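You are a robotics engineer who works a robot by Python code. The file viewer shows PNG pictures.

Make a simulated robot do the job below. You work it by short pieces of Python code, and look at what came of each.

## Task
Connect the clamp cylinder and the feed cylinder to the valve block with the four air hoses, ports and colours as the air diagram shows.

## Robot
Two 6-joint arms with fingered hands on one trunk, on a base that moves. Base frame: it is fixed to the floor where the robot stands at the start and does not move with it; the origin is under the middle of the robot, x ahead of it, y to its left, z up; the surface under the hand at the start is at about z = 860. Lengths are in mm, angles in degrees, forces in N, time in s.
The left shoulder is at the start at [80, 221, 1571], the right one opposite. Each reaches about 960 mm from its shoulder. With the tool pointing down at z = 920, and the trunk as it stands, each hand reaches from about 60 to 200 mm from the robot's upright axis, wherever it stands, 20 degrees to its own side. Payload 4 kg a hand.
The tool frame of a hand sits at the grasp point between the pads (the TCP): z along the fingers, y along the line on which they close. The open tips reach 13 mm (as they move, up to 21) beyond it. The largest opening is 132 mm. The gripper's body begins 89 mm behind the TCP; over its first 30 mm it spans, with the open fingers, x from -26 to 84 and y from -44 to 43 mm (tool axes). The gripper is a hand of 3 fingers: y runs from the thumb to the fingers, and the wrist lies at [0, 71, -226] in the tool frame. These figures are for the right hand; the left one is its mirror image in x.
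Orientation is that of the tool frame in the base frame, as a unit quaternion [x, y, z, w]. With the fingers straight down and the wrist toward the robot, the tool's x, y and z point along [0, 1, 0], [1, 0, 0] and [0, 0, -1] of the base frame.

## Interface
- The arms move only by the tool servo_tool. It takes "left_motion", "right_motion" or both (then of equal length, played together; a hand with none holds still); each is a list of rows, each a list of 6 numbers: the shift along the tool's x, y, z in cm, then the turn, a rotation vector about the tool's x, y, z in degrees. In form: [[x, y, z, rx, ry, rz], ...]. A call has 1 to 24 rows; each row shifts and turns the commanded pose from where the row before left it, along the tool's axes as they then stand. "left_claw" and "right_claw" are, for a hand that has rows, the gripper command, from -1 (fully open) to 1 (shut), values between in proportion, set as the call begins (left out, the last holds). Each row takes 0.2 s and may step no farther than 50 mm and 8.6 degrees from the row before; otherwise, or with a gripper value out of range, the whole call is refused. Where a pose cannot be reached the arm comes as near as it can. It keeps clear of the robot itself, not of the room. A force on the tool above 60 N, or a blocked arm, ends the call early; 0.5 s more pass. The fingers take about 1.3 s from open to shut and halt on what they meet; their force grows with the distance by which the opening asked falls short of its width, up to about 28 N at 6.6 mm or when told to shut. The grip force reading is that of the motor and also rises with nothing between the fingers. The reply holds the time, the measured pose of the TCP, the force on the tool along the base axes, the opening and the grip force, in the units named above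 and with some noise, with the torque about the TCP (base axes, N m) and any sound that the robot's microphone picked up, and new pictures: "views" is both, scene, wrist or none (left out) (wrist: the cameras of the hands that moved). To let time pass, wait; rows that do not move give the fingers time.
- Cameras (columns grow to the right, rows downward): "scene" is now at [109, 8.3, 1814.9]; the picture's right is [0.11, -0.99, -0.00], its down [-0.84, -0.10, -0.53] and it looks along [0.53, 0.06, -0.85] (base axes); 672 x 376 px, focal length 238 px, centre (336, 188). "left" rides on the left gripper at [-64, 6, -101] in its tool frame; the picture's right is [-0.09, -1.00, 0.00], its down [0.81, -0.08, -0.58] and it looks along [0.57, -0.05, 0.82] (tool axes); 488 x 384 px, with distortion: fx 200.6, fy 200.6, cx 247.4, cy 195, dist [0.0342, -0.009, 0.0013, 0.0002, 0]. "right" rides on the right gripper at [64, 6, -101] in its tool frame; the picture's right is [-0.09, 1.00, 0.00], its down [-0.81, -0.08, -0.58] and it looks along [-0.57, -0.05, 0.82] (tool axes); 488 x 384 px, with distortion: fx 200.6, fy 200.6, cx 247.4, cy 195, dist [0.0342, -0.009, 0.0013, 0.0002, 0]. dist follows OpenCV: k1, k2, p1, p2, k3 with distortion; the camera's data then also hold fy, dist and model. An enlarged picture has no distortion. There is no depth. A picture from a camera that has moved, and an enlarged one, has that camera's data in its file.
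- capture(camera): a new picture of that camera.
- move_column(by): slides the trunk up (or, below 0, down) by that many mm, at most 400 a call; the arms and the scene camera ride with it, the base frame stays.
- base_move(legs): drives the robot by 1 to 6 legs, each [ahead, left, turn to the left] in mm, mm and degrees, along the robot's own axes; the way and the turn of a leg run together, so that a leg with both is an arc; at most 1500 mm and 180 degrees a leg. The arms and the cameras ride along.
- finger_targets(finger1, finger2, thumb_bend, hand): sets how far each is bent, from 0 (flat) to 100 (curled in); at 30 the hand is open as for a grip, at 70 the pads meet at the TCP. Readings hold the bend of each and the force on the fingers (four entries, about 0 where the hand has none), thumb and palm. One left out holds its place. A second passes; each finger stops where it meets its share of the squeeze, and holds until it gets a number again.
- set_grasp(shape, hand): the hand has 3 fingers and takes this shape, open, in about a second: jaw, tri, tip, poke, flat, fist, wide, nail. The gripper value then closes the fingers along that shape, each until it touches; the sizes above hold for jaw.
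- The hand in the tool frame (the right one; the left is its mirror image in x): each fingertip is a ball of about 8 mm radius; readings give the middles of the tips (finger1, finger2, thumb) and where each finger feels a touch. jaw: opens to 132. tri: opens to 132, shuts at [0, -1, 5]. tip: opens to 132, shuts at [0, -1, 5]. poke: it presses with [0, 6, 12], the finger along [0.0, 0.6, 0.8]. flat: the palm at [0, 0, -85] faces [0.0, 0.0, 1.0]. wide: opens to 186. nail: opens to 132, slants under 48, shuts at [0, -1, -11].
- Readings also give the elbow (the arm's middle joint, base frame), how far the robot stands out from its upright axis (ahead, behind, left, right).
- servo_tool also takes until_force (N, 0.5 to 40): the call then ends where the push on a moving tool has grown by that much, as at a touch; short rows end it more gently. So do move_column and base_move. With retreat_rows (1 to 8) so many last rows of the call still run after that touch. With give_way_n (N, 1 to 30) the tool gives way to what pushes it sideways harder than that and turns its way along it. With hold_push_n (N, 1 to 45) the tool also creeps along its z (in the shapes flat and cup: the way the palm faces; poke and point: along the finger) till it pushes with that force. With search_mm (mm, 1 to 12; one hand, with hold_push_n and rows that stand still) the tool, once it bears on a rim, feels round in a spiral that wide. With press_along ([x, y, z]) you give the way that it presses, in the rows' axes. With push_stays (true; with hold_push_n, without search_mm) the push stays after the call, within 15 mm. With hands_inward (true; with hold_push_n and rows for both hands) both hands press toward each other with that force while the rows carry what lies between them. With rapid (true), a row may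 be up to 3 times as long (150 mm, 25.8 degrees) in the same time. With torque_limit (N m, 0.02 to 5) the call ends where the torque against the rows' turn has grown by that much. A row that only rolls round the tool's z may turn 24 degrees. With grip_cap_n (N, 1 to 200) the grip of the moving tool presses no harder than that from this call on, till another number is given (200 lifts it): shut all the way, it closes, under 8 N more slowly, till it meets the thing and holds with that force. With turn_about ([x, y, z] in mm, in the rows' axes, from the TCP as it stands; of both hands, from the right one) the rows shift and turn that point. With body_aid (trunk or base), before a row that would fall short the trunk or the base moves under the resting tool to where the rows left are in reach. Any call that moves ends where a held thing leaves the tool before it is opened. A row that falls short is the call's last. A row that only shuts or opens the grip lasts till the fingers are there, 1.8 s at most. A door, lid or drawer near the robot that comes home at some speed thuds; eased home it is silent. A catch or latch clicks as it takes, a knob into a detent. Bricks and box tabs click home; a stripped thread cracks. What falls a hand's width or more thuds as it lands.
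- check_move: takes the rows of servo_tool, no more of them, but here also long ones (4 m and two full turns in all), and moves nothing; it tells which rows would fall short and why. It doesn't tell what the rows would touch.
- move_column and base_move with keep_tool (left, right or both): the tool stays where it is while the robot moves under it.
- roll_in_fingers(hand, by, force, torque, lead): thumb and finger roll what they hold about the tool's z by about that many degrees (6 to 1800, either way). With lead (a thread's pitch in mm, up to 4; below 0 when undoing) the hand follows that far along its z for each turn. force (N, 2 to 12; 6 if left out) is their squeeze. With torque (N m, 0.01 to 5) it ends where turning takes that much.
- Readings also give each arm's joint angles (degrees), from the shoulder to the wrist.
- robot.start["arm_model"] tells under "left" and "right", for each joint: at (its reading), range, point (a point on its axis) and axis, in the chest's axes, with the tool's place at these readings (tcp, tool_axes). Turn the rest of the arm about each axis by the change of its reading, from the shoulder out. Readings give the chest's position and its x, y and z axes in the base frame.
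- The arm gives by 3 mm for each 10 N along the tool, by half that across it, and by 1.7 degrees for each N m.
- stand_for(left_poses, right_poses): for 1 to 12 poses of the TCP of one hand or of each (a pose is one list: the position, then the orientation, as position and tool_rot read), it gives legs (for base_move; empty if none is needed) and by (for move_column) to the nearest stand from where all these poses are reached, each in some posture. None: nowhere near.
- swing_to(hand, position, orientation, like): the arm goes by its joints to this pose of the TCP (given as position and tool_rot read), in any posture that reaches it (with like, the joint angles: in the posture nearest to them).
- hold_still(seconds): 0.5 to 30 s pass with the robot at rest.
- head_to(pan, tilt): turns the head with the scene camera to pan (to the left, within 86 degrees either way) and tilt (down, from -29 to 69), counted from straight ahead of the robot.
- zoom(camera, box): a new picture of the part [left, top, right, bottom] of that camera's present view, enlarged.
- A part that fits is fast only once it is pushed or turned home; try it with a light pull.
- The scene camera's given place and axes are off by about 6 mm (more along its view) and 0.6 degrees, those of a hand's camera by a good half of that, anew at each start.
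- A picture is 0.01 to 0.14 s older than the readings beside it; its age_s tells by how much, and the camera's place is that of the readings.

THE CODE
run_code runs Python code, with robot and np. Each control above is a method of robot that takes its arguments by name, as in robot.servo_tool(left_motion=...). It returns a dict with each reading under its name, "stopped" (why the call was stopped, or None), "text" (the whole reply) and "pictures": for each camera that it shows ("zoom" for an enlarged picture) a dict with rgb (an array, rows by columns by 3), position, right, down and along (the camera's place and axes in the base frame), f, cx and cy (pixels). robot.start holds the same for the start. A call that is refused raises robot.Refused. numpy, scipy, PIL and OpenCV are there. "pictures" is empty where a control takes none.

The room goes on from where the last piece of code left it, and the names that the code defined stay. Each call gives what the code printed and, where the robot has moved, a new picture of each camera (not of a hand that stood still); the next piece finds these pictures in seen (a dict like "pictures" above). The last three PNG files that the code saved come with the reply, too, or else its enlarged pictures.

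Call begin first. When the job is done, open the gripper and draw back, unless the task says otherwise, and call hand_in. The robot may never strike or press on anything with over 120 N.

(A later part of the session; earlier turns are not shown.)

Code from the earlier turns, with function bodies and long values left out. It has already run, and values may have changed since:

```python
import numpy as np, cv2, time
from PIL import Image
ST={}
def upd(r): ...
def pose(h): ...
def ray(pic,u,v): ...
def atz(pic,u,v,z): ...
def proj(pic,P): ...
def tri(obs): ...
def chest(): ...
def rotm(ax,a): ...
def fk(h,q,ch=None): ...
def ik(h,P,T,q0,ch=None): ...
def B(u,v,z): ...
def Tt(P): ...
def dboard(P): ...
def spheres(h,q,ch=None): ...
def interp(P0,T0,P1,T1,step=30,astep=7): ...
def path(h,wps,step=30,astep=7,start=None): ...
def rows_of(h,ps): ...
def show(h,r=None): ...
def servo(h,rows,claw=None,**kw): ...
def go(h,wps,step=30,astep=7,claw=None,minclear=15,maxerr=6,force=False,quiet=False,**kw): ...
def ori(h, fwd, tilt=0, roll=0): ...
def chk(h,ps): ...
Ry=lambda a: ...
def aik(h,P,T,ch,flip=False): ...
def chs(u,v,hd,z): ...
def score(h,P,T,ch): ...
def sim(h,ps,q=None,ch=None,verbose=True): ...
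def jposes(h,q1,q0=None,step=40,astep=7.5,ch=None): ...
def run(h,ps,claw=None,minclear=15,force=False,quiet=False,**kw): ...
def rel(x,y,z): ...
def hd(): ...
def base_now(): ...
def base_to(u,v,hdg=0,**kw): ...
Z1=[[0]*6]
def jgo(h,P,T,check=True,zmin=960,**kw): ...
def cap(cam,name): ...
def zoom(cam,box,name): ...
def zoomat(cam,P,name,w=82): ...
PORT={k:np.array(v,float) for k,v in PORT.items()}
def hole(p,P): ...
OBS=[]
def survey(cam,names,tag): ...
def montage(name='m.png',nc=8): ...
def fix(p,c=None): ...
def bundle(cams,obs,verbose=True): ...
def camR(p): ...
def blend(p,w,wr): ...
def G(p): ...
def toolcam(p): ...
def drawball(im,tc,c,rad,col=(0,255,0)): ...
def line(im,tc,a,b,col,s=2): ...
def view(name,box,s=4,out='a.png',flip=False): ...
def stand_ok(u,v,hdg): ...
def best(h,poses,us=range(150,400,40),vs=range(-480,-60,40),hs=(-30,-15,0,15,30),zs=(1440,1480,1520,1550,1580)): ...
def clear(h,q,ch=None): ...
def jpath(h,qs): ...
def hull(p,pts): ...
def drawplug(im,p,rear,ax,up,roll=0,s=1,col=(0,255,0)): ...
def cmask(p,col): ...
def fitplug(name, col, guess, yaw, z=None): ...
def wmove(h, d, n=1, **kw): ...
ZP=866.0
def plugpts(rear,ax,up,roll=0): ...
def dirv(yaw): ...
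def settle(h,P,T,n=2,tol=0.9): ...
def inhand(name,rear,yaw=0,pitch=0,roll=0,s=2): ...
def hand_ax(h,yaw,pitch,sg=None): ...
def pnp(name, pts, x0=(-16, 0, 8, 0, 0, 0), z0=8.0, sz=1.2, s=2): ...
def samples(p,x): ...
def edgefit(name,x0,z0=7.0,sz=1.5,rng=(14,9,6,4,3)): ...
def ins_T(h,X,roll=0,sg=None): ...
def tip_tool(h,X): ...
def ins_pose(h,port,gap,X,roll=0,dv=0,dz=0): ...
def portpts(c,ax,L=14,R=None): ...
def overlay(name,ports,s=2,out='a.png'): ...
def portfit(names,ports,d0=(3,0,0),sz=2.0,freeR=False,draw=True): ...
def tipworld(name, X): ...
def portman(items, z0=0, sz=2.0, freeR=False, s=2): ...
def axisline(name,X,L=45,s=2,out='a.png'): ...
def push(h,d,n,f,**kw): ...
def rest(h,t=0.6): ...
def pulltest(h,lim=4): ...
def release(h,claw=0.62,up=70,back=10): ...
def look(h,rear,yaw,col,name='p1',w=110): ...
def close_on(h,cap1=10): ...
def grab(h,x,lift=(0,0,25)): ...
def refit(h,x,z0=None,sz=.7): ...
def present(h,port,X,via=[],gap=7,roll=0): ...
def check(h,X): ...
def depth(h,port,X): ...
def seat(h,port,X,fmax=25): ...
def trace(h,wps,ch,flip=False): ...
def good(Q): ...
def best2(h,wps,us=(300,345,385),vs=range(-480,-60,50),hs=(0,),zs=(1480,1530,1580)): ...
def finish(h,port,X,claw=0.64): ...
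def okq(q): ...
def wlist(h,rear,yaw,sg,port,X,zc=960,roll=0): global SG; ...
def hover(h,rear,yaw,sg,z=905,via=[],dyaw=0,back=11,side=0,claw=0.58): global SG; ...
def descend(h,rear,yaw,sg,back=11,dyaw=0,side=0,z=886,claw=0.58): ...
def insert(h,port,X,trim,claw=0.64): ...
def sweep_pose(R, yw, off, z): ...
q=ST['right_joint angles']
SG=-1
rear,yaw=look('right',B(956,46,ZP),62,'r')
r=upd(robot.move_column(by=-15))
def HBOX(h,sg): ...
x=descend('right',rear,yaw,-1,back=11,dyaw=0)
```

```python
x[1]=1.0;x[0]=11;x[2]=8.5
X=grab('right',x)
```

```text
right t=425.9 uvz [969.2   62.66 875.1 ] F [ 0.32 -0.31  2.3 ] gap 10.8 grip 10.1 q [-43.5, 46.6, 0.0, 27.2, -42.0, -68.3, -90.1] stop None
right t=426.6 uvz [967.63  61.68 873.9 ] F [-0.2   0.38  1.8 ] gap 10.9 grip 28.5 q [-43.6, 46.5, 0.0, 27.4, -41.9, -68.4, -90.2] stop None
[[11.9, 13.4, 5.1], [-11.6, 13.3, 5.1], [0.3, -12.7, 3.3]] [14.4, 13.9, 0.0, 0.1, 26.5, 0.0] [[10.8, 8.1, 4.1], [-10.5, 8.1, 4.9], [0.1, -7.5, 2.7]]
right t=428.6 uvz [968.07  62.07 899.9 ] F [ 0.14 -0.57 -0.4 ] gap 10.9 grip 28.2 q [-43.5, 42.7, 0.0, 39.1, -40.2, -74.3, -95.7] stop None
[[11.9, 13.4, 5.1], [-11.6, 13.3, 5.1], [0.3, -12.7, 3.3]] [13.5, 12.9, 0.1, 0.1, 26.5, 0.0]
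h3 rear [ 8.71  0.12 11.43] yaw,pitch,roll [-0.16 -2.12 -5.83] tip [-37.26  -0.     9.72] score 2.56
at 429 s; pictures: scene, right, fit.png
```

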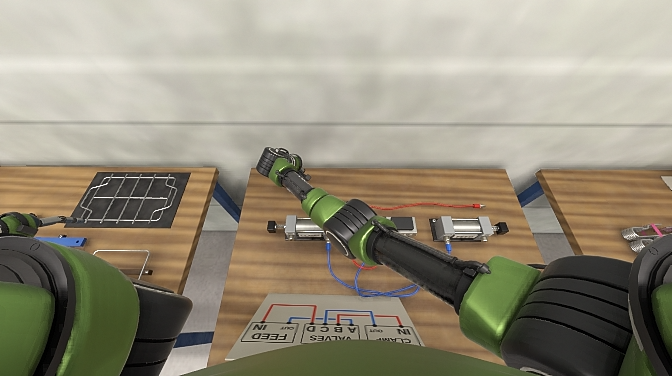

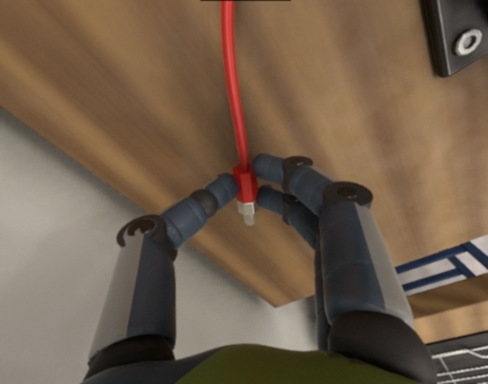

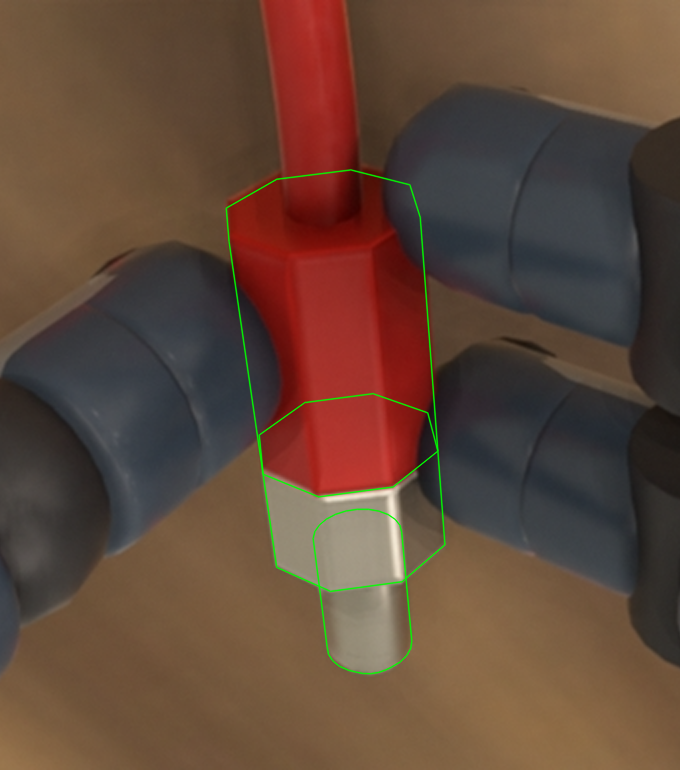

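```python
X=edgefit('h3',[10.3,0.2,8.3,0,0,-5],z0=8.3,sz=.05)
import os;os.remove('fit.png')
wmove('right',(-15,-10,15),2)
r=upd(robot.move_column(by=120));show('right',r)
PORT['cIN'][:]=[738,62.5,903.2]
ROLL=30
Pi,Ti=ins_pose('right','cIN',19,X,ROLL);print(Tt(Pi))
mid=(B(800,20,1080),ori('right',35,0,25))
w1=[(B(890,30,1070),ori('right',50,0,12)),mid]
w2=[(B(700,45,1050),ori('right',8,0,ROLL)),(Pi+[0,0,60],Ti),(Pi,Ti),ins_pose('right','cIN',-14,X,ROLL)]
sim('right',path('right',w1))
for v in(-103,-170,-240,-280):
    ch=chs(386,v,0,1584);q=aik('right',*mid,ch);print(v,q.round(0),clear('right',q,ch));sim('right',path('right',w2,start=mid),q,ch)
```

```text
h3 rear [10.72  0.34  8.31] yaw,pitch,roll [-0.27 -0.44 -5.08] tip [-35.27   0.12   7.95] score 2.59
right t=431.4 uvz [ 953.79   51.37 1035.1 ] F [-0.26  0.5  -1.2 ] gap 11.0 grip 27.8 q [-43.8, 37.1, 0.0, 51.8, -39.2, -79.9, -100.1] stop None
[683.76  58.57 910.18]
right n 7 err 0 clear 86 hand @0 jump 8 qend [ -42.   17.    0.   92.  -16. -110.  -89.] qmin [ -43.   17.    0.   59.  -35. -110. -103.] qmax [-42.  34.   0.  92. -16. -85. -89.]
-103 [ -42.   16.    0.   93.  -16. -110.  -89.] (np.float64(119.83059828940765), 'upper')
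  unreachable row 1 [ -46.   10.    0.   99.  -12. -114.  -70.]
  unreachable row 2 [ -49.    7.    0.  101.  -10. -114.  -59.]
  unreachable row 3 [ -52.    4.    0.  103.   -8. -114.  -49.]
right n 11 err 99 clear 46 upper @6 jump 11 qend [-52.   7.   0.  77.  -6. -92. -38.] qmin [ -56.    3.    0.   77.  -14. -114.  -80.] qmax [-44.  13.   0. 103.  -5. -92. -34.]
-170 [ -47.   24.    0.   82.  -15. -108.  -82.] (np.float64(147.76700667564378), 'upper')
right n 11 err 0 clear 73 upper @6 jump 11 qend [-57.  16.   0.  64.  -5. -89. -33.] qmin [ -61.   11.    0.   64.  -14. -113.  -73.] qmax [-49.  21.   0.  93.  -5. -89. -29.]
-240 [ -52.   33.    0.   67.  -15. -104.  -76.] (np.float64(183.06030969291376), 'upper')
right n 11 err 0 clear 91 cam @8 jump 10 qend [-61.  29.   0.  44.  -4. -82. -28.] qmin [ -64.   21.    0.   44.  -13. -109.  -67.] qmax [-54.  30.   0.  80.  -4. -82. -25.]
-280 [ -54.   39.    0.   56.  -14. -100.  -73.] (np.float64(196.13718911491628), 'hand')
  unreachable row 10 None
right n 11 err 99 clear 91 cam @8 jump 13 qend [-65.  39.   0.  26.  -4. -74. -24.] qmin [ -66.   28.    0.   26.  -12. -106.  -64.] qmax [-56.  39.   0.  70.  -4. -74. -23.]
at 431 s; pictures: scene, right, left
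```

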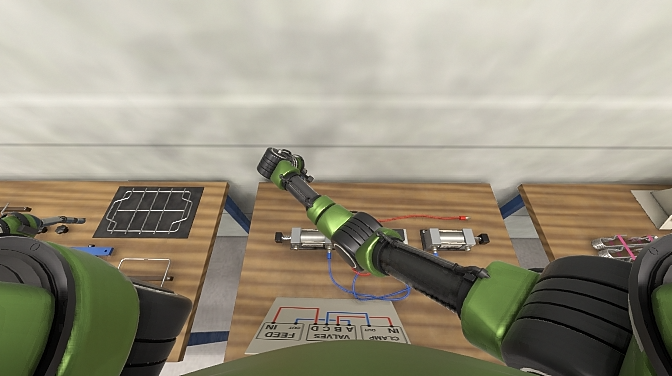

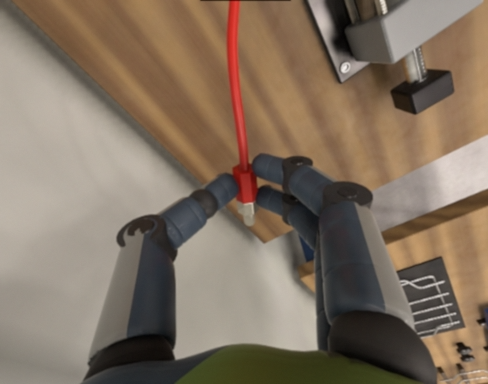

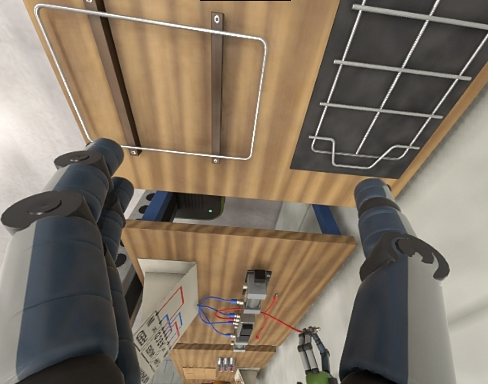

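```python
go('right',[(B(890,30,1060),ori('right',52,0,12)),(B(815,25,1070),ori('right',40,0,24))],step=20,astep=5)
r=base_to(382,-228,0,keep_tool='right');show('right',r)
go('right',[(B(690,55,1045),ori('right',12,0,ROLL))],step=15,astep=4)
zoom('left',[170,230,330,356],'o1')
```

```text
right n 8 err 0 clear 82 hand @0 jump 6 qend [ -41.   19.    0.   87.  -17. -106.  -93.] qmin [ -43.   19.    0.   56.  -36. -106. -104.] qmax [-41.  35.   0.  87. -17. -83. -93.]
right t=433.6 uvz [ 814.08   24.96 1070.8 ] F [-0.39  0.75 -0.4 ] gap 11.0 grip 27.5 q [-41.7, 18.8, 0.0, 88.6, -17.1, -106.9, -93.6] stop None
base (array([ 384.76, -229.63]), 0.10000000000000142) None t 436.7
right t=436.7 uvz [ 816.91   23.96 1070.7 ] F [ 0.7  -0.12 -0.5 ] gap 11.0 grip 28.1 q [-50.6, 33.0, 0.0, 66.4, -16.0, -101.6, -82.2] stop None
right n 9 err 0 clear 103 upper @8 jump 5 qend [ -62.   20.    0.   81.   -7. -109.  -42.] qmin [ -62.   20.    0.   68.  -15. -109.  -78.] qmax [ -51.   32.    0.   81.   -7. -102.  -42.]
right t=439.1 uvz [ 688.64   56.43 1045.9 ] F [-0.04  0.54 -1.  ] gap 11.0 grip 27.8 q [-62.3, 20.1, 0.0, 81.9, -6.8, -109.2, -41.7] stop None
at 439 s; pictures: scene, right, left, o1.png
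```

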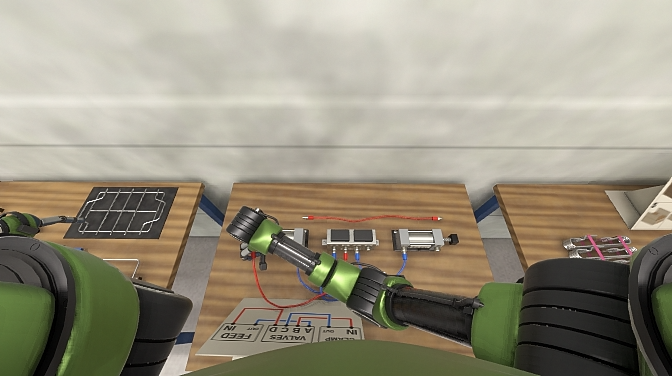

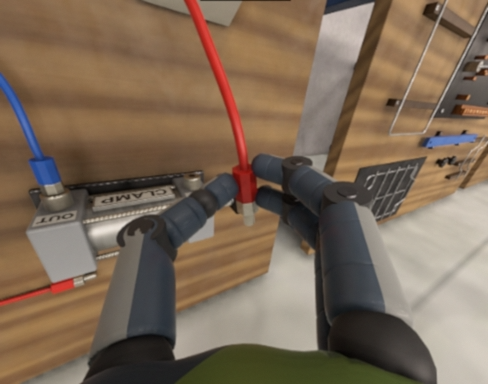

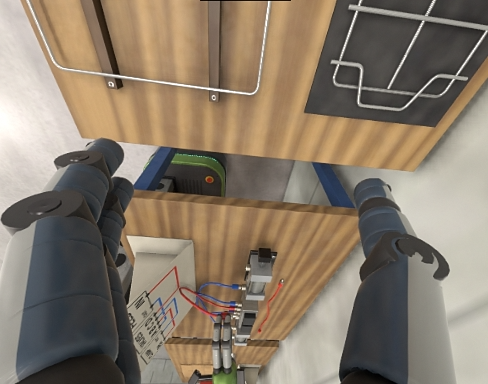

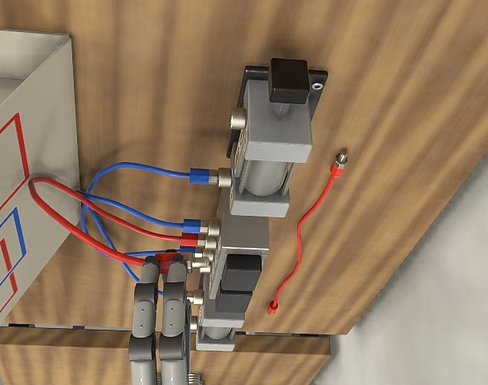

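```python
def refit(h,x,z0=None,sz=.7):
    zoom(h,HBOX(h,SG),'h3');os.remove('h3.png');return edgefit('h3',x,z0=x[2] if z0 is None else z0,sz=sz if SG>0 else .05)
def check2(h,port,X,w=82):
    t=toolcam(cap(h,'tmp'));ax=hand_ax(h,X[3],X[4]);tip=tip_tool(h,X);u,v=proj(t,tip+6*ax)[0]
    p=zoom(h,[u-w/2,v-w*.39,u+w/2,v+w*.397],'i1');os.remove('i1.png');t=toolcam(p);g=G(p)
    im=cv2.resize(p['rgb'],None,fx=2,fy=2,interpolation=cv2.INTER_CUBIC);gap=-depth(h,port,X)
    s=np.cross(ax,[0,0,1.]);s/=np.linalg.norm(s);w_=np.cross(ax,s);a=np.linspace(0,2*np.pi,50)
    for R,col in((4.5,(0,255,0)),(9.7,(255,255,0))):
        pts=proj(t,tip+gap*ax+R*(np.outer(np.cos(a),s)+np.outer(np.sin(a),w_)))*2-.5;cv2.polylines(im,[(pts*8).astype(np.int32)],True,col,1,cv2.LINE_AA,3)
    Image.fromarray(im).save('a.png')
    e=hole(g,B(*PORT[port]))
    if e is not None:
        uv=np.array(e[1][0])+.5;o,d=ray(t,*uv);hp=o+d*((tip+gap*ax-o)@ax)/(d@ax);off=hp-(tip+gap*ax)
        print('gap %.1f'%gap,'hole offset tool',off,'table',Tt(pose(h)[1]@off),'axes mm',np.array(e[1][1])*((hp-o)@t['along'])/t['f']);OBS.append(dict(n=port,pic=p,uv=uv,el=e[1],tag='ins',cam=h))
    else: print('gap %.1f no hole found'%gap)
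Pi,Ti=ins_pose('right','cIN',22,X,ROLL)
go('right',[(Pi+B(0,0,50),Ti),(Pi,Ti)],step=15,astep=5);upd(robot.hold_still(seconds=0.5))
X=refit('right',X);check2('right','cIN',X)
```

```text
right n 10 err 0 clear 88 cam @9 jump 3 qend [-64.  22.   0.  55.  -4. -86. -26.] qmin [ -64.   20.    0.   55.   -6. -107.  -39.] qmax [-62.  22.   0.  79.  -4. -86. -26.]
right t=441.9 uvz [679.21  56.79 910.4 ] F [ 0.08 -1.07 -0.3 ] gap 10.9 grip 27.7 q [-64.2, 21.7, 0.0, 56.6, -4.1, -87.5, -25.3] stop None
h3 rear [10.88 -0.19  8.31] yaw,pitch,roll [-1.32 -1.25  3.67] tip [-35.1   -1.25   7.3 ] score 2.63
gap 23.3 hole offset tool [-0.13  4.55  1.01] table [0.13 4.45 1.39] axes mm [6.73 8.96]
at 442 s; pictures: scene, right, fit.png, a.png
```

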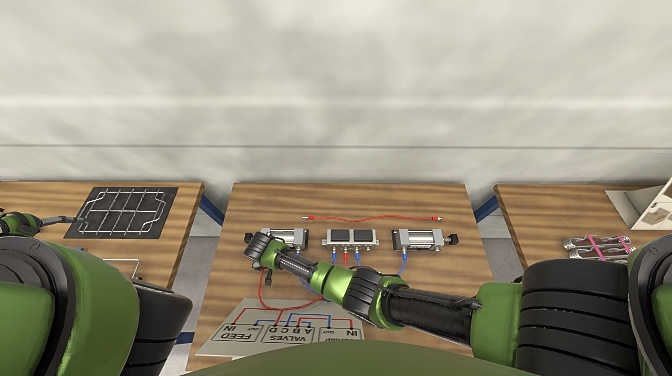

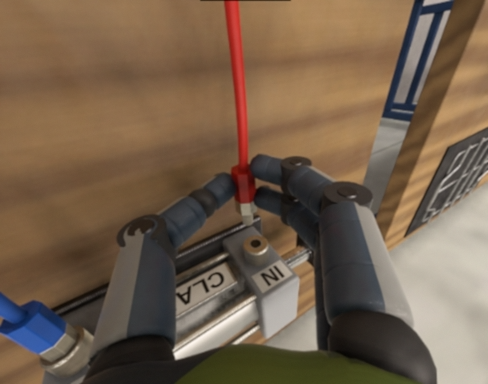

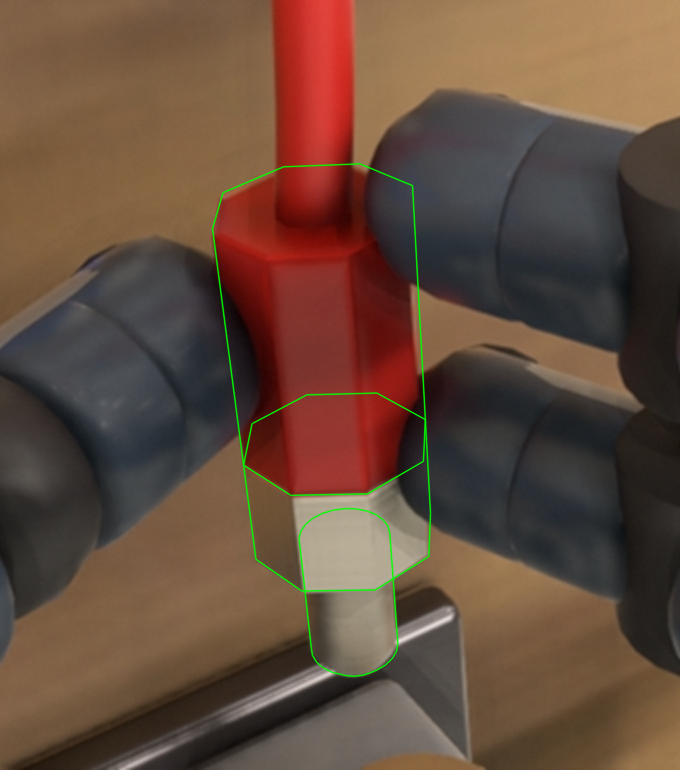

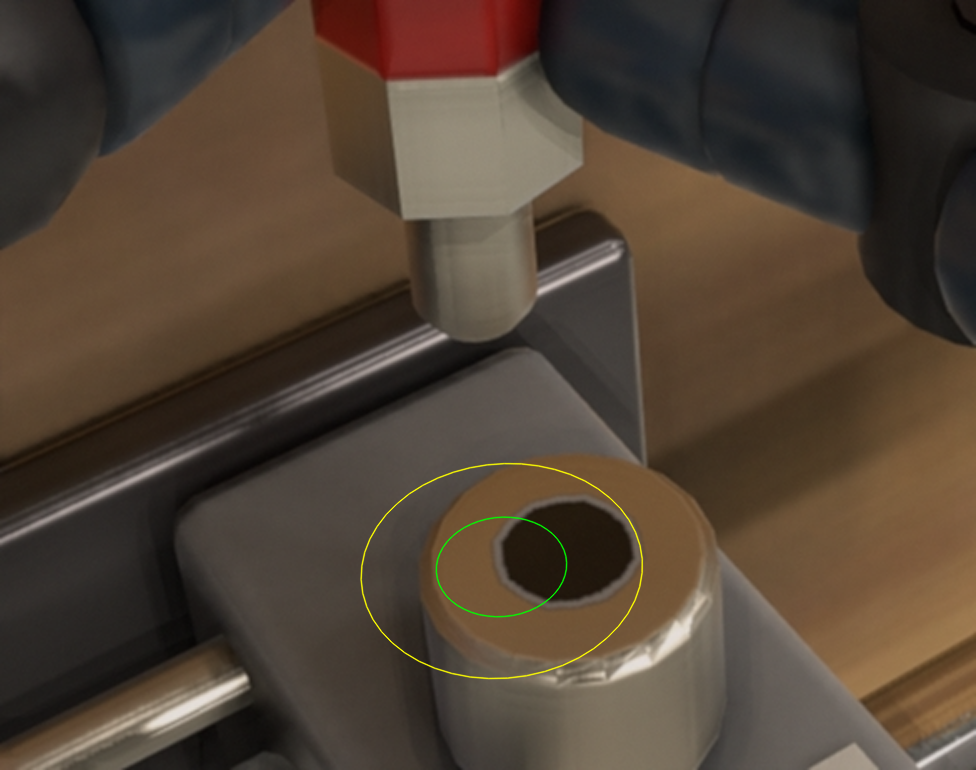

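```python
P,T=pose('right');ax=hand_ax('right',X[3],X[4]);hp=P+T@(tip_tool('right',X)+23.3*ax+np.array([-0.13,4.55,1.01]));print(Tt(hp))
PORT['cIN'][:]=Tt(hp)
Pi,Ti=ins_pose('right','cIN',11,X,ROLL);go('right',[(Pi,Ti)],step=5);upd(robot.hold_still(seconds=0.5));print('aim',Tt(Pi));check2('right','cIN',X)
```

```text
[738.04  62.62 904.68]
right n 3 err 0 clear 91 cam @0 jump 1 qend [-62.  24.   0.  54.  -4. -86. -28.] qmin [-63.  22.   0.  54.  -4. -87. -28.] qmax [-62.  24.   0.  55.  -4. -86. -27.]
right t=443.4 uvz [693.88  59.08 910.9 ] F [-0.29  0.41 -1.2 ] gap 10.9 grip 27.8 q [-62.9, 23.1, 0.0, 54.6, -4.2, -86.6, -27.4] stop None
aim [692.07  59.33 911.89]
gap 9.0 hole offset tool [ 0.04  0.38 -2.43] table [-0.01 -0.88  2.3 ] axes mm [6.4 9. ]
at 444 s; pictures: scene, right, a.png
```

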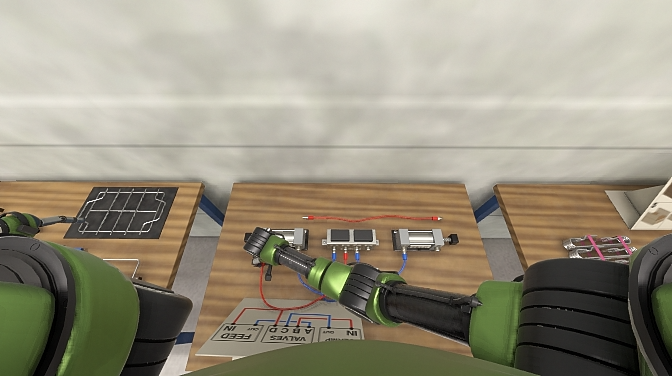

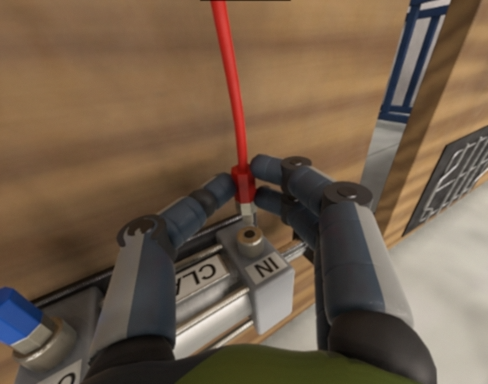

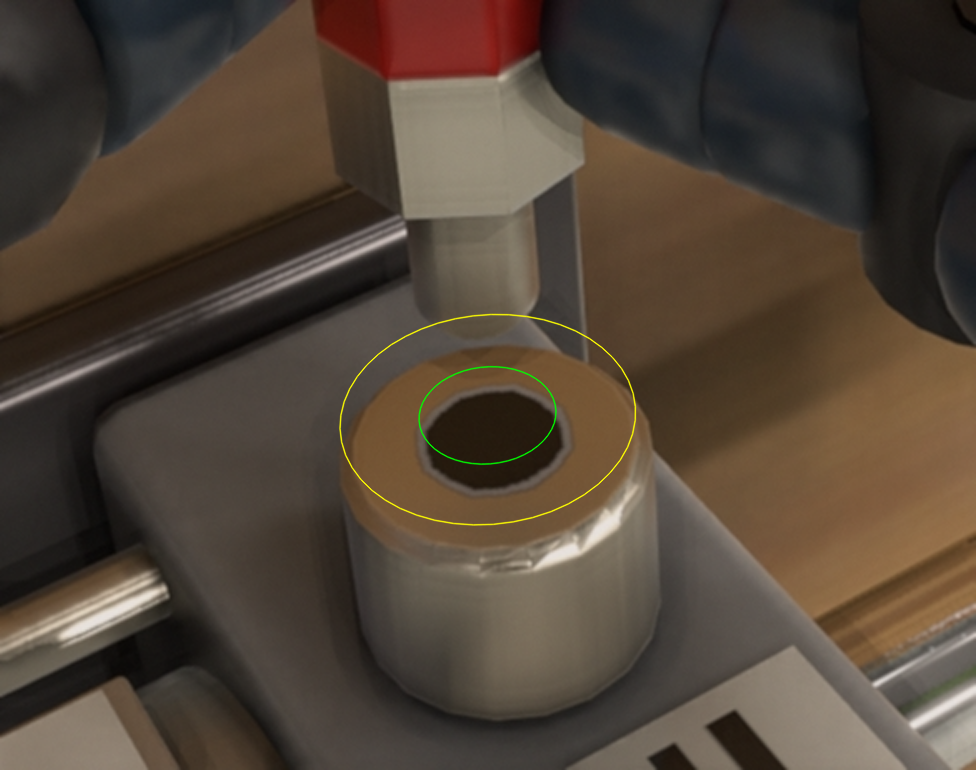

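```python
def check(h,X,port=None):
    if SG<0: return check2(h,CUR,X)
    t=toolcam(cap(h,'tmp'));u,v=proj(t,tip_tool(h,X)+6*hand_ax(h,X[3],X[4]))[0]
    zoom(h,[u-55,v-43,u+55,v+44],'i1');os.remove('i1.png');axisline('i1',X)
CUR='cIN'
wmove('right',(3,-0.3,1.0),2)
r=push('right',14,18,4);F=Tt(rest('right')['right_mean force']);print('depth',depth('right','cIN',X));check('right',X)
```

```text
right t=448.9 uvz [709.26  60.31 911.6 ] F [-0.87 -0.77 -0.3 ] gap 11.0 grip 28.1 q [-61.4, 24.9, 0.0, 51.9, -4.5, -85.6, -28.8] stop stopped in row 18 (right hand): the force on the tool changed by as much as was asked; the commanded pose now lies on the row's line, as far along as the tool got
right uvz [708.29  59.88 912.  ] Fmean [-0.32 -1.75 -0.96] M [-0.02  0.05 -0.03] ff [14.9, 11.6, 0.0, 0.0, 29.3, 0.1]
depth 5.2123507739023465
gap -5.2 no hole found
at 449 s; pictures: scene, right, a.png
```

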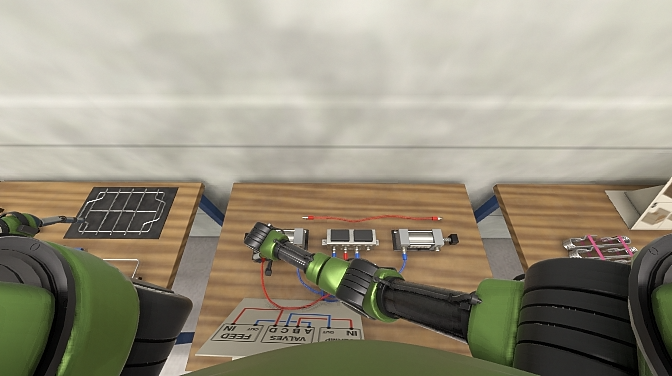

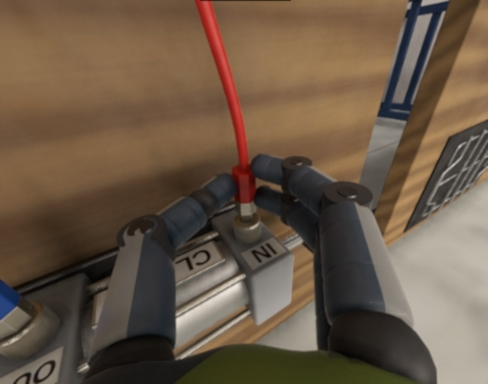

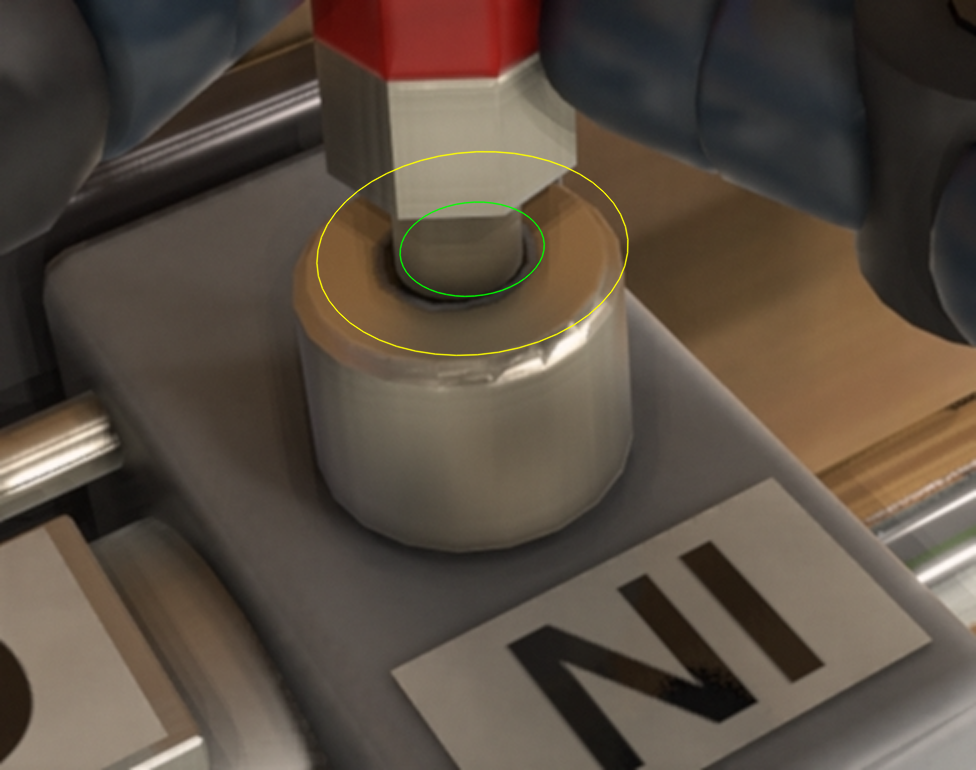

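```python
def release(h,claw=0.62,up=70,back=10):
    wmove(h,(1.5,0,0),1);r=servo(h,Z1,claw);show(h,r)
    d=Tt(-pose(h)[1][:,2])*24+[-2,0,0]
    r=wmove(h,d,5,until_force=6);show(h,r)
    if r['stopped']: return
    r=wmove(h,(-back,0,up-20),3);show(h,r)
wmove('right',(0,-0.6,-0.3),1)
ok=finish('right','cIN',X,claw=0.6)
```

```text
right uvz [708.9   59.48 912.5 ] Fmean [-4.87 -1.29 -0.29] M [-0.04  0.03 -0.08] ff [15.3, 12.5, 0.0, 0.1, 28.8, 0.0]
   depth 5.8 snap False [] None
right uvz [712.13  58.78 911.4 ] Fmean [-5.43 -0.94 -0.08] M [-0.05  0.02 -0.02] ff [15.4, 12.6, 0.0, 0.1, 28.5, 0.0]
   depth 9.1 snap False [] None
right uvz [713.98  59.98 911.4 ] Fmean [-7.74 -0.61  0.41] M [-0.02  0.02  0.  ] ff [15.5, 13.1, 0.0, 0.0, 28.4, 0.0]
   depth 10.9 snap False [] None
right uvz [713.48  59.4  910.5 ] Fmean [-11.91   0.14   1.27] M [0.   0.01 0.01] ff [15.7, 13.5, 0.0, 0.0, 28.3, 0.0]
   depth 10.4 snap False [] None
right uvz [715.26  59.37 911.4 ] Fmean [-15.96  -1.47   1.41] M [0.01 0.04 0.02] ff [14.3, 13.8, 0.0, 0.0, 28.0, 0.0]
   depth 12.1 snap False [] None
right uvz [718.55  59.17 911.8 ] Fmean [-13.78  -0.54  -0.2 ] M [-0.01  0.04  0.03] ff [14.0, 13.6, 0.0, 0.1, 27.7, 0.1]
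   depth 15.4 snap True ['heard: snap'] None
right uvz [718.52  59.07 911.8 ] Fmean [-13.83  -0.59  -0.33] M [0.02 0.03 0.02] ff [13.8, 13.5, 0.1, 0.0, 27.7, 0.0]
right uvz [718.26  59.26 911.8 ] Fmean [-7.53 -1.44 -1.36] M [-0.01 -0.02 -0.01] ff [14.1, 13.1, 0.0, 0.0, 28.9, 0.1]
right uvz [718.57  59.89 911.6 ] Fmean [-1.29 -0.77 -2.87] M [-0.   -0.01  0.01] ff [13.6, 13.0, 0.1, 0.0, 28.6, 0.0]
right uvz [718.38  59.95 911.5 ] Fmean [ 1.63 -1.8  -1.88] M [-0.08 -0.01 -0.04] ff [13.5, 13.1, 0.1, 0.0, 28.4, 0.0]
right uvz [718.22  60.11 911.4 ] Fmean [ 4.73 -1.7  -1.24] M [-0.01 -0.05 -0.01] ff [13.2, 13.1, 0.1, 0.0, 28.3, 0.1]
moved back 0.3316655308454983 pull 4.7275179328552435
right t=464.4 uvz [717.86  58.97 912.1 ] F [-0.4  -0.61  0.1 ] gap 27.1 grip 0.0 q [-60.5, 25.9, 0.0, 50.2, -4.6, -84.8, -29.7] stop None
right t=466.0 uvz [715.78  48.4  930.9 ] F [-0.38 -0.2   1.3 ] gap 27.2 grip 0.1 q [-60.0, 22.2, 0.0, 59.6, -4.7, -90.5, -30.6] stop None
right t=467.0 uvz [704.91  48.16 981.  ] F [ 0.35 -0.22 -0.4 ] gap 27.2 grip 0.1 q [-61.1, 19.6, 0.0, 71.9, -4.7, -100.2, -30.3] stop None
at 467 s; pictures: scene, right, i1.png
```

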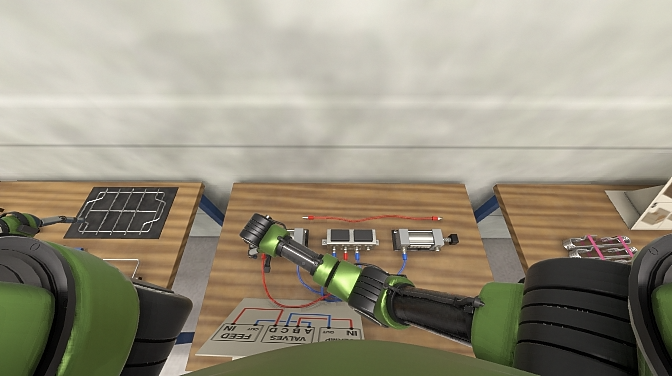

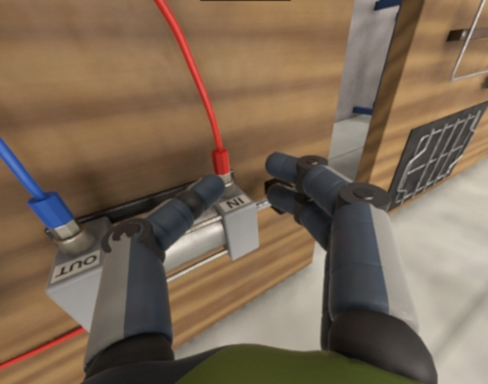

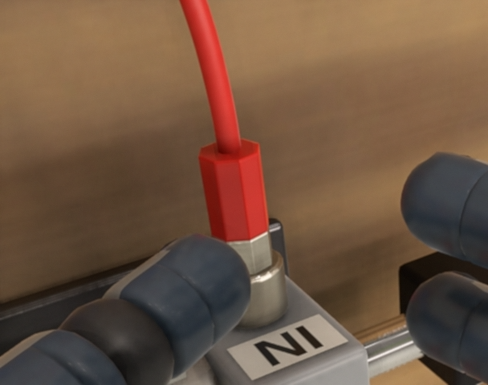

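```python
SG=-1;Xs=np.array([10.7,0,8.3,0,0,0.]);rear=B(891,-119,ZP);yaw=90
go('right',[(B(760,0,1010),ori('right',30,0,25)),(B(880,-105,1010),ori('right',88,0,3))],step=25,astep=6,claw=0.62)
ROLL=26
Pi,Ti=ins_pose('right','D',19,Xs,ROLL);g=Tt(rear)+[0,11,0]
w=[(B(g[0],g[1],1040),ori('right',90)),(B(820,-220,1050),ori('right',55,0,15)),(B(685,-335,1020),ori('right',10,0,ROLL)),(Pi,Ti),ins_pose('right','D',-14,Xs,ROLL)]
for u,v in((385,-230),(385,-300),(385,-360),(345,-360),(300,-360),(385,-420)):
    ch=chs(u,v,0,1584);print(u,v,'pick',[(z,None if q is None else q.round(0)[[3,6]]) for z in(1480,1520,1584) for q in[aik('right',B(g[0],g[1],872),ori('right',96),chs(u,v,0,z))]])
    q=aik('right',*w[0],ch)
    if q is not None: sim('right',path('right',w[1:],start=w[0]),q,ch)
```

```text
right n 16 err 0 clear 108 upper @0 jump 8 qend [ -43.   18.    0.   78.  -27.  -70. -131.] qmin [ -59.   18.    0.   72.  -27. -101. -131.] qmax [-43.  23.   0.  78.  -6. -70. -39.]
right t=470.8 uvz [ 882.89 -104.32 1011.8 ] F [-0.61 -1.59 -0.4 ] gap 24.8 grip 0.0 q [-43.8, 17.9, 0.0, 79.0, -27.4, -70.8, -131.3] stop None
385 -230 pick [(1480, array([  72., -136.])), (1520, array([  64., -132.])), (1584, array([  44., -121.]))]
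right n 19 err 0 clear 95 elbow @16 jump 5 qend [-15. -17.   0. 101. -13. -88. -73.] qmin [ -42.  -22.    0.   85.  -27. -104. -131.] qmax [-15.  16.   0. 123. -13. -76. -71.]
385 -300 pick [(1480, array([  58., -127.])), (1520, array([  47., -122.])), (1584, None)]
right n 19 err 0 clear 116 cam @16 jump 6 qend [-29. -13.   0.  98. -12. -92. -61.] qmin [ -48.  -17.    0.   73.  -30. -108. -124.] qmax [-29.  25.   0. 119. -12. -75. -57.]
385 -360 pick [(1480, array([  38., -118.])), (1520, None), (1584, None)]
right n 19 err 0 clear 116 cam @16 jump 7 qend [-38.  -8.   0.  93. -11. -94. -51.] qmin [ -52.  -12.    0.   59.  -32. -111. -118.] qmax [-38.  33.   0. 114. -10. -73. -48.]
345 -360 pick [(1480, None), (1520, None), (1584, None)]
right n 19 err 0 clear 116 cam @16 jump 7 qend [-34.  -3.   0.  88. -11. -94. -55.] qmin [ -49.   -7.    0.   49.  -32. -110. -118.] qmax [-34.  39.   0. 109. -11. -67. -52.]
300 -360 pick [(1480, None), (1520, None), (1584, None)]
385 -420 pick [(1480, None), (1520, None), (1584, None)]
right n 19 err 0 clear 116 cam @16 jump 15 qend [-46.  -2.   0.  87. -10. -96. -44.] qmin [ -55.   -5.    0.   37.  -35. -113. -109.] qmax [-46.  46.   0. 107.  -9. -66. -40.]
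at 471 s; pictures: scene, right
```

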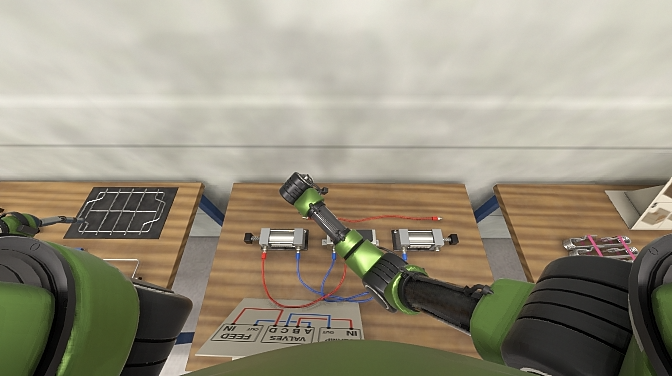

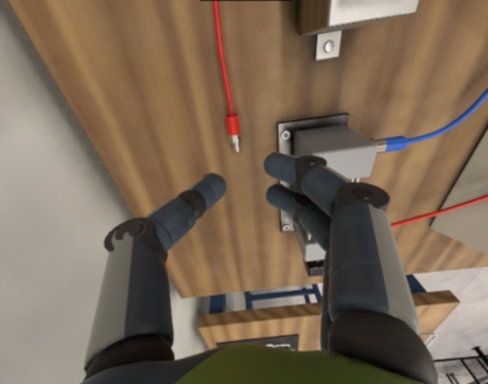

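```python
hover('right',rear,yaw,-1,z=945,dyaw=4,claw=0.62)
rear,yaw=look('right',rear,yaw,'r')
x=descend('right',rear,yaw,-1,back=11,dyaw=3,side=-1,z=940,claw=0.62)
```

```text
right n 3 err 0 clear 128 upper @0 jump 6 qend [ -43.   18.    0.   66.  -29.  -55. -131.] qmin [ -43.   18.    0.   66.  -29.  -65. -131.] qmax [ -43.   18.    0.   74.  -28.  -55. -131.]
right t=472.1 uvz [ 888.51 -109.45  944.9 ] F [-0.66 -0.11  0.5 ] gap 24.8 grip 0.1 q [-43.1, 17.1, 0.0, 68.3, -28.9, -55.8, -130.6] stop None
aim [ 891. -108.  945.]
p1 rear [ 892.49 -117.67  866.  ] yaw 89.7 cost 0.036
right n 1 err 0 clear 131 hand @0 jump 4 qend [ -43.   19.    0.   64.  -30.  -55. -129.] qmin [ -43.   19.    0.   64.  -30.  -55. -129.] qmax [ -43.   19.    0.   64.  -30.  -55. -129.]
right t=473.2 uvz [ 892.59 -105.17  939.3 ] F [ 0.1  -0.35  0.  ] gap 24.8 grip 0.2 q [-43.2, 18.6, 0.0, 65.4, -30.2, -55.5, -128.7] stop None
aim [ 893.55 -106.68  940.  ]
right t=478.4 uvz [ 894.3  -105.71  886.7 ] F [0.56 0.45 0.5 ] gap 24.8 grip 0.1 q [-43.1, 22.4, 0.0, 50.3, -35.2, -45.9, -120.9] stop None
right t=481.2 uvz [ 893.85 -105.15  874.3 ] F [-0.5  -0.26  0.7 ] gap 25.5 grip 0.0 q [-43.0, 23.7, 0.0, 46.2, -36.9, -43.6, -118.6] stop stopped in row 11 (right hand): the force on the tool changed by as much as was asked; the commanded pose now lies on the row's line, as far along as the tool got
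h1 rear [ 7.52  3.3  13.96] yaw,pitch,roll [-3.73 -2.43  0.27] tip [-38.34   0.31  12.01] score 2.51
at 482 s; pictures: scene, right, fit_p1.png, fit.png
```

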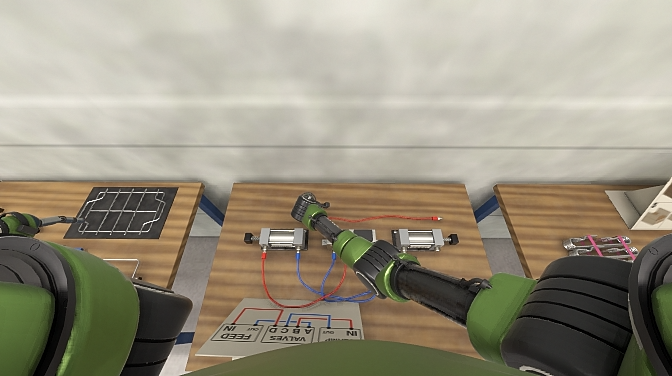

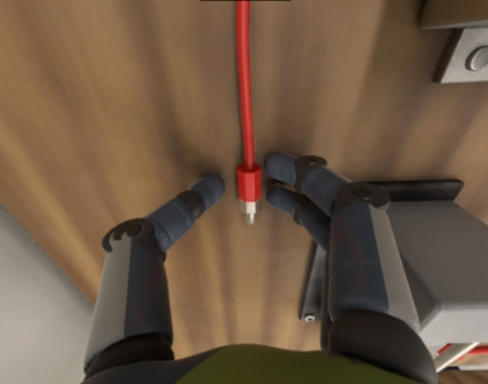

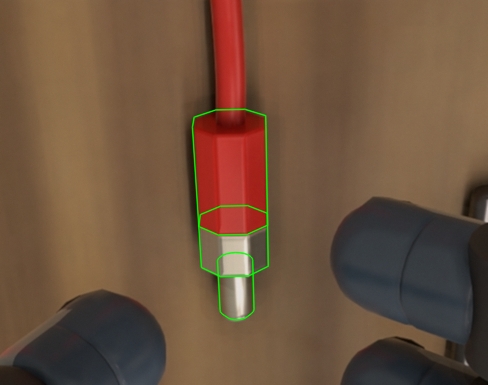

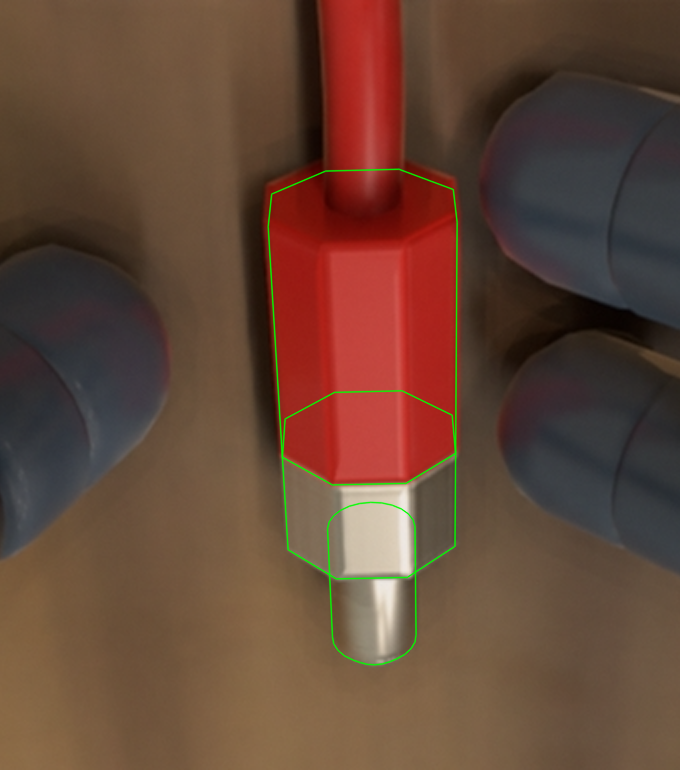

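```python
x=np.array([11,1.0,8.3,-2,0,0.])
close_on('right');r=wmove('right',(6,0,25),4);show('right',r);print(ST['right_fingertips'],ST['right_finger forces'])
X=refit('right',x,8.3)
```

```text
right t=484.5 uvz [ 894.2  -105.37  873.4 ] F [-0.12 -0.7   0.8 ] gap 12.0 grip 10.2 q [-43.0, 23.8, 0.0, 46.0, -36.9, -43.5, -118.6] stop None
right t=485.2 uvz [ 894.2  -105.37  873.1 ] F [-0.03 -0.1   0.1 ] gap 12.7 grip 27.8 q [-43.1, 23.7, 0.0, 46.0, -36.9, -43.5, -118.5] stop None
[[11.6, 14.5, 4.8], [-12.1, 11.8, 4.8], [-0.1, -12.0, 3.1]] [12.8, 13.3, 0.0, 0.0, 26.2, 0.0] [[10.2, 8.7, 3.3], [-11.2, 7.3, 4.4], [-0.5, -6.7, 3.6]]
right t=486.5 uvz [ 900.55 -104.85  899.5 ] F [-0.16 -0.16 -0.5 ] gap 12.7 grip 28.2 q [-42.6, 22.1, 0.0, 53.2, -33.6, -47.8, -123.4] stop None
[[11.6, 14.5, 4.8], [-12.1, 11.8, 4.8], [-0.1, -12.0, 3.1]] [12.9, 13.4, 0.1, 0.0, 26.2, 0.1]
h3 rear [10.55  1.45  8.3 ] yaw,pitch,roll [-4.11 -0.88 -3.66] tip [-35.32  -1.84   7.6 ] score 2.77
at 487 s; pictures: scene, right, fit.png
```

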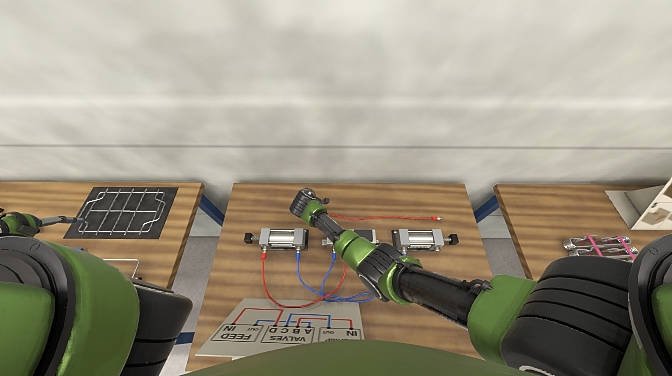

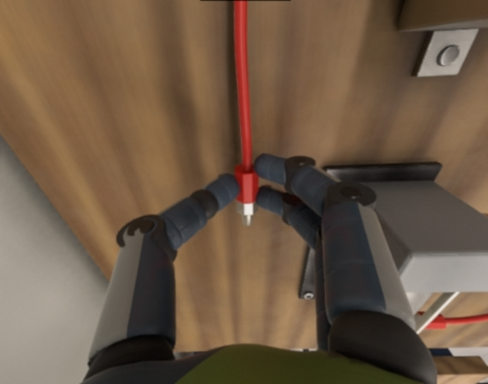

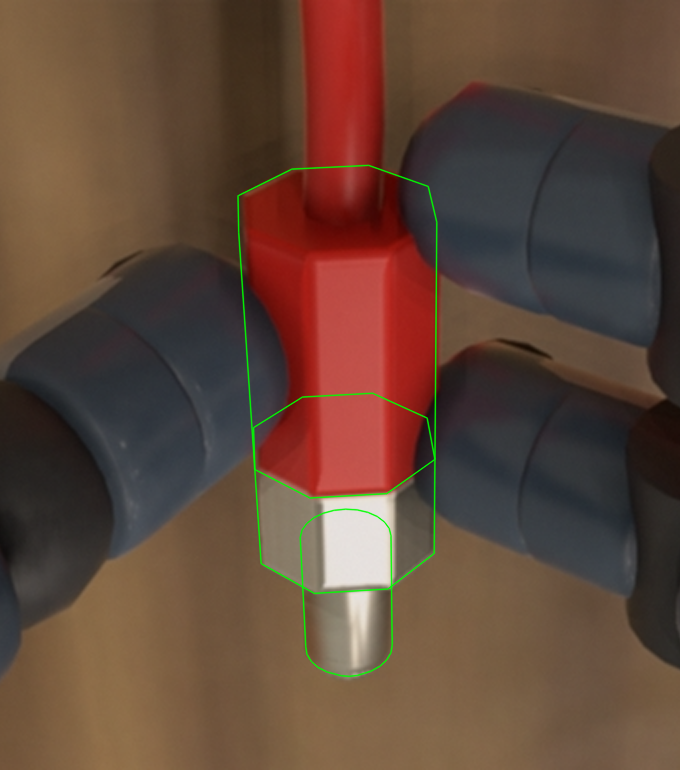

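```python
go('right',[(B(900,-115,970),ori('right',85)),(B(885,-140,1055),ori('right',70,0,8))],step=20,astep=5)
r=base_to(345,-340,0);show('right',r)
go('right',[(B(770,-300,1055),ori('right',38,0,20)),(B(675,-338,1020),ori('right',10,0,ROLL))],step=18,astep=4)
zoom('scene',[230,180,480,320],'s3')
```

```text
right n 9 err 0 clear 124 hand @0 jump 5 qend [ -39.   20.    0.   84.  -27.  -86. -123.] qmin [ -42.   19.    0.   56.  -33.  -86. -124.] qmax [ -39.   22.    0.   84.  -27.  -51. -123.]
right t=488.9 uvz [ 884.78 -142.24 1053.7 ] F [-0.78 -0.8  -0.3 ] gap 12.3 grip 19.4 q [-39.4, 18.7, 0.0, 85.7, -27.1, -87.1, -123.0] stop None
base (array([ 341.08, -338.22]), -0.10000000000000142) None t 491.2
right t=491.2 uvz [ 846.75 -250.2  1053.2 ] F [-0.93  0.71  0.  ] gap 12.3 grip 19.7 q [-39.5, 18.8, 0.0, 85.6, -27.1, -87.1, -123.1] stop None
right n 17 err 0 clear 157 elbow @14 jump 4 qend [ -35.  -10.    0.  114.  -13. -109.  -69.] qmin [ -39.  -10.    0.   86.  -27. -109. -121.] qmax [-34.  18.   0. 114. -13. -89. -69.]
right t=495.8 uvz [ 672.05 -341.39 1021.1 ] F [-0.13 -0.07  0.  ] gap 12.2 grip 19.5 q [-35.2, -10.2, 0.0, 114.7, -13.1, -109.6, -68.8] stop None
at 496 s; pictures: scene, right, left, s3.png
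```

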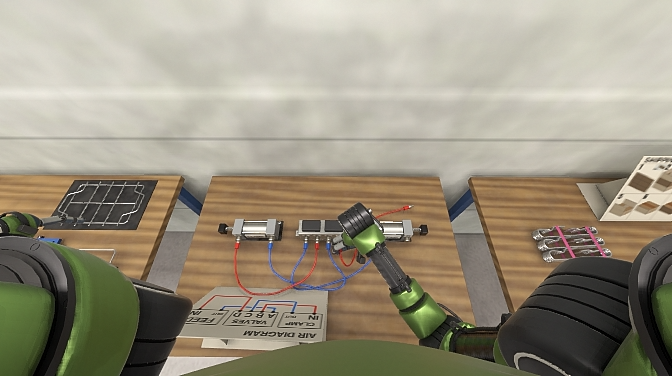

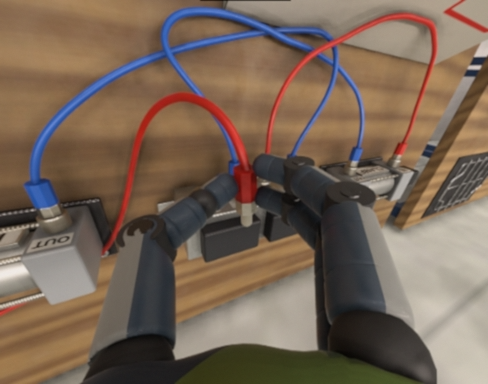

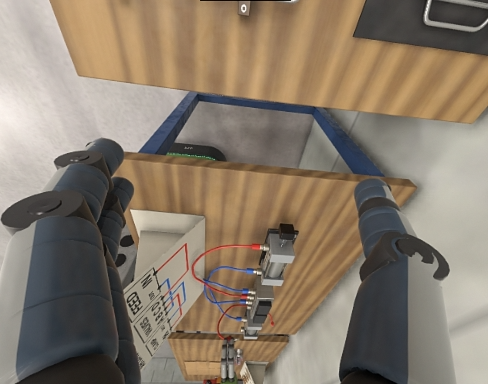

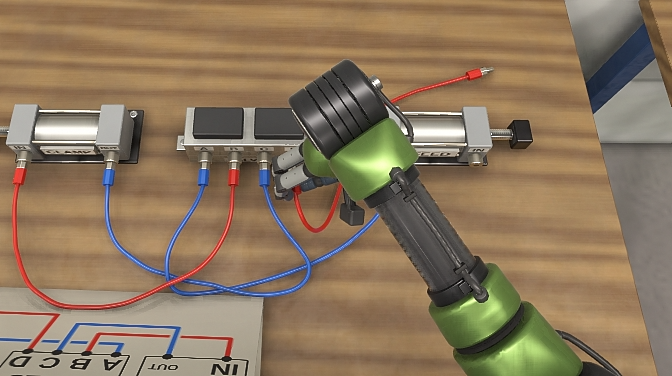

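```python
CUR='D';PORT['D'][:]=[735.6,-341.3,903.8]
Pi,Ti=ins_pose('right','D',18,X,ROLL)
go('right',[(Pi+B(0,0,50),Ti),(Pi,Ti)],step=15,astep=5);upd(robot.hold_still(seconds=0.5))
X=refit('right',X);Pi,Ti=ins_pose('right','D',12,X,ROLL);go('right',[(Pi,Ti)],step=5,quiet=True);upd(robot.hold_still(seconds=0.5));print('aim',Tt(Pi));check2('right','D',X)
```

```text
right n 9 err 0 clear 119 cam @8 jump 3 qend [-34.  -9.   0.  95. -12. -92. -60.] qmin [ -34.  -10.    0.   95.  -13. -107.  -68.] qmax [-34.  -9.   0. 112. -12. -92. -60.]
right t=498.1 uvz [ 682.41 -344.45  911.6 ] F [-0.42  0.34 -0.2 ] gap 12.2 grip 19.1 q [-34.7, -9.7, 0.0, 95.7, -12.6, -92.5, -58.5] stop None
h3 rear [10.76  1.47  8.31] yaw,pitch,roll [-5.1  -1.83 -1.09] tip [-35.04  -2.62   6.84] score 2.68
right t=499.6 uvz [ 689.65 -344.42  909.9 ] F [ 0.22  0.04 -0.5 ] gap 12.2 grip 19.6 q [-33.5, -8.6, 0.0, 94.4, -12.3, -92.0, -61.0] stop None
aim [ 688.68 -344.87  910.73]
gap 11.0 hole offset tool [-0.27  2.79  0.51] table [0.02 2.74 0.76] axes mm [6.2  8.88]
at 500 s; pictures: scene, right, fit.png, a.png
```

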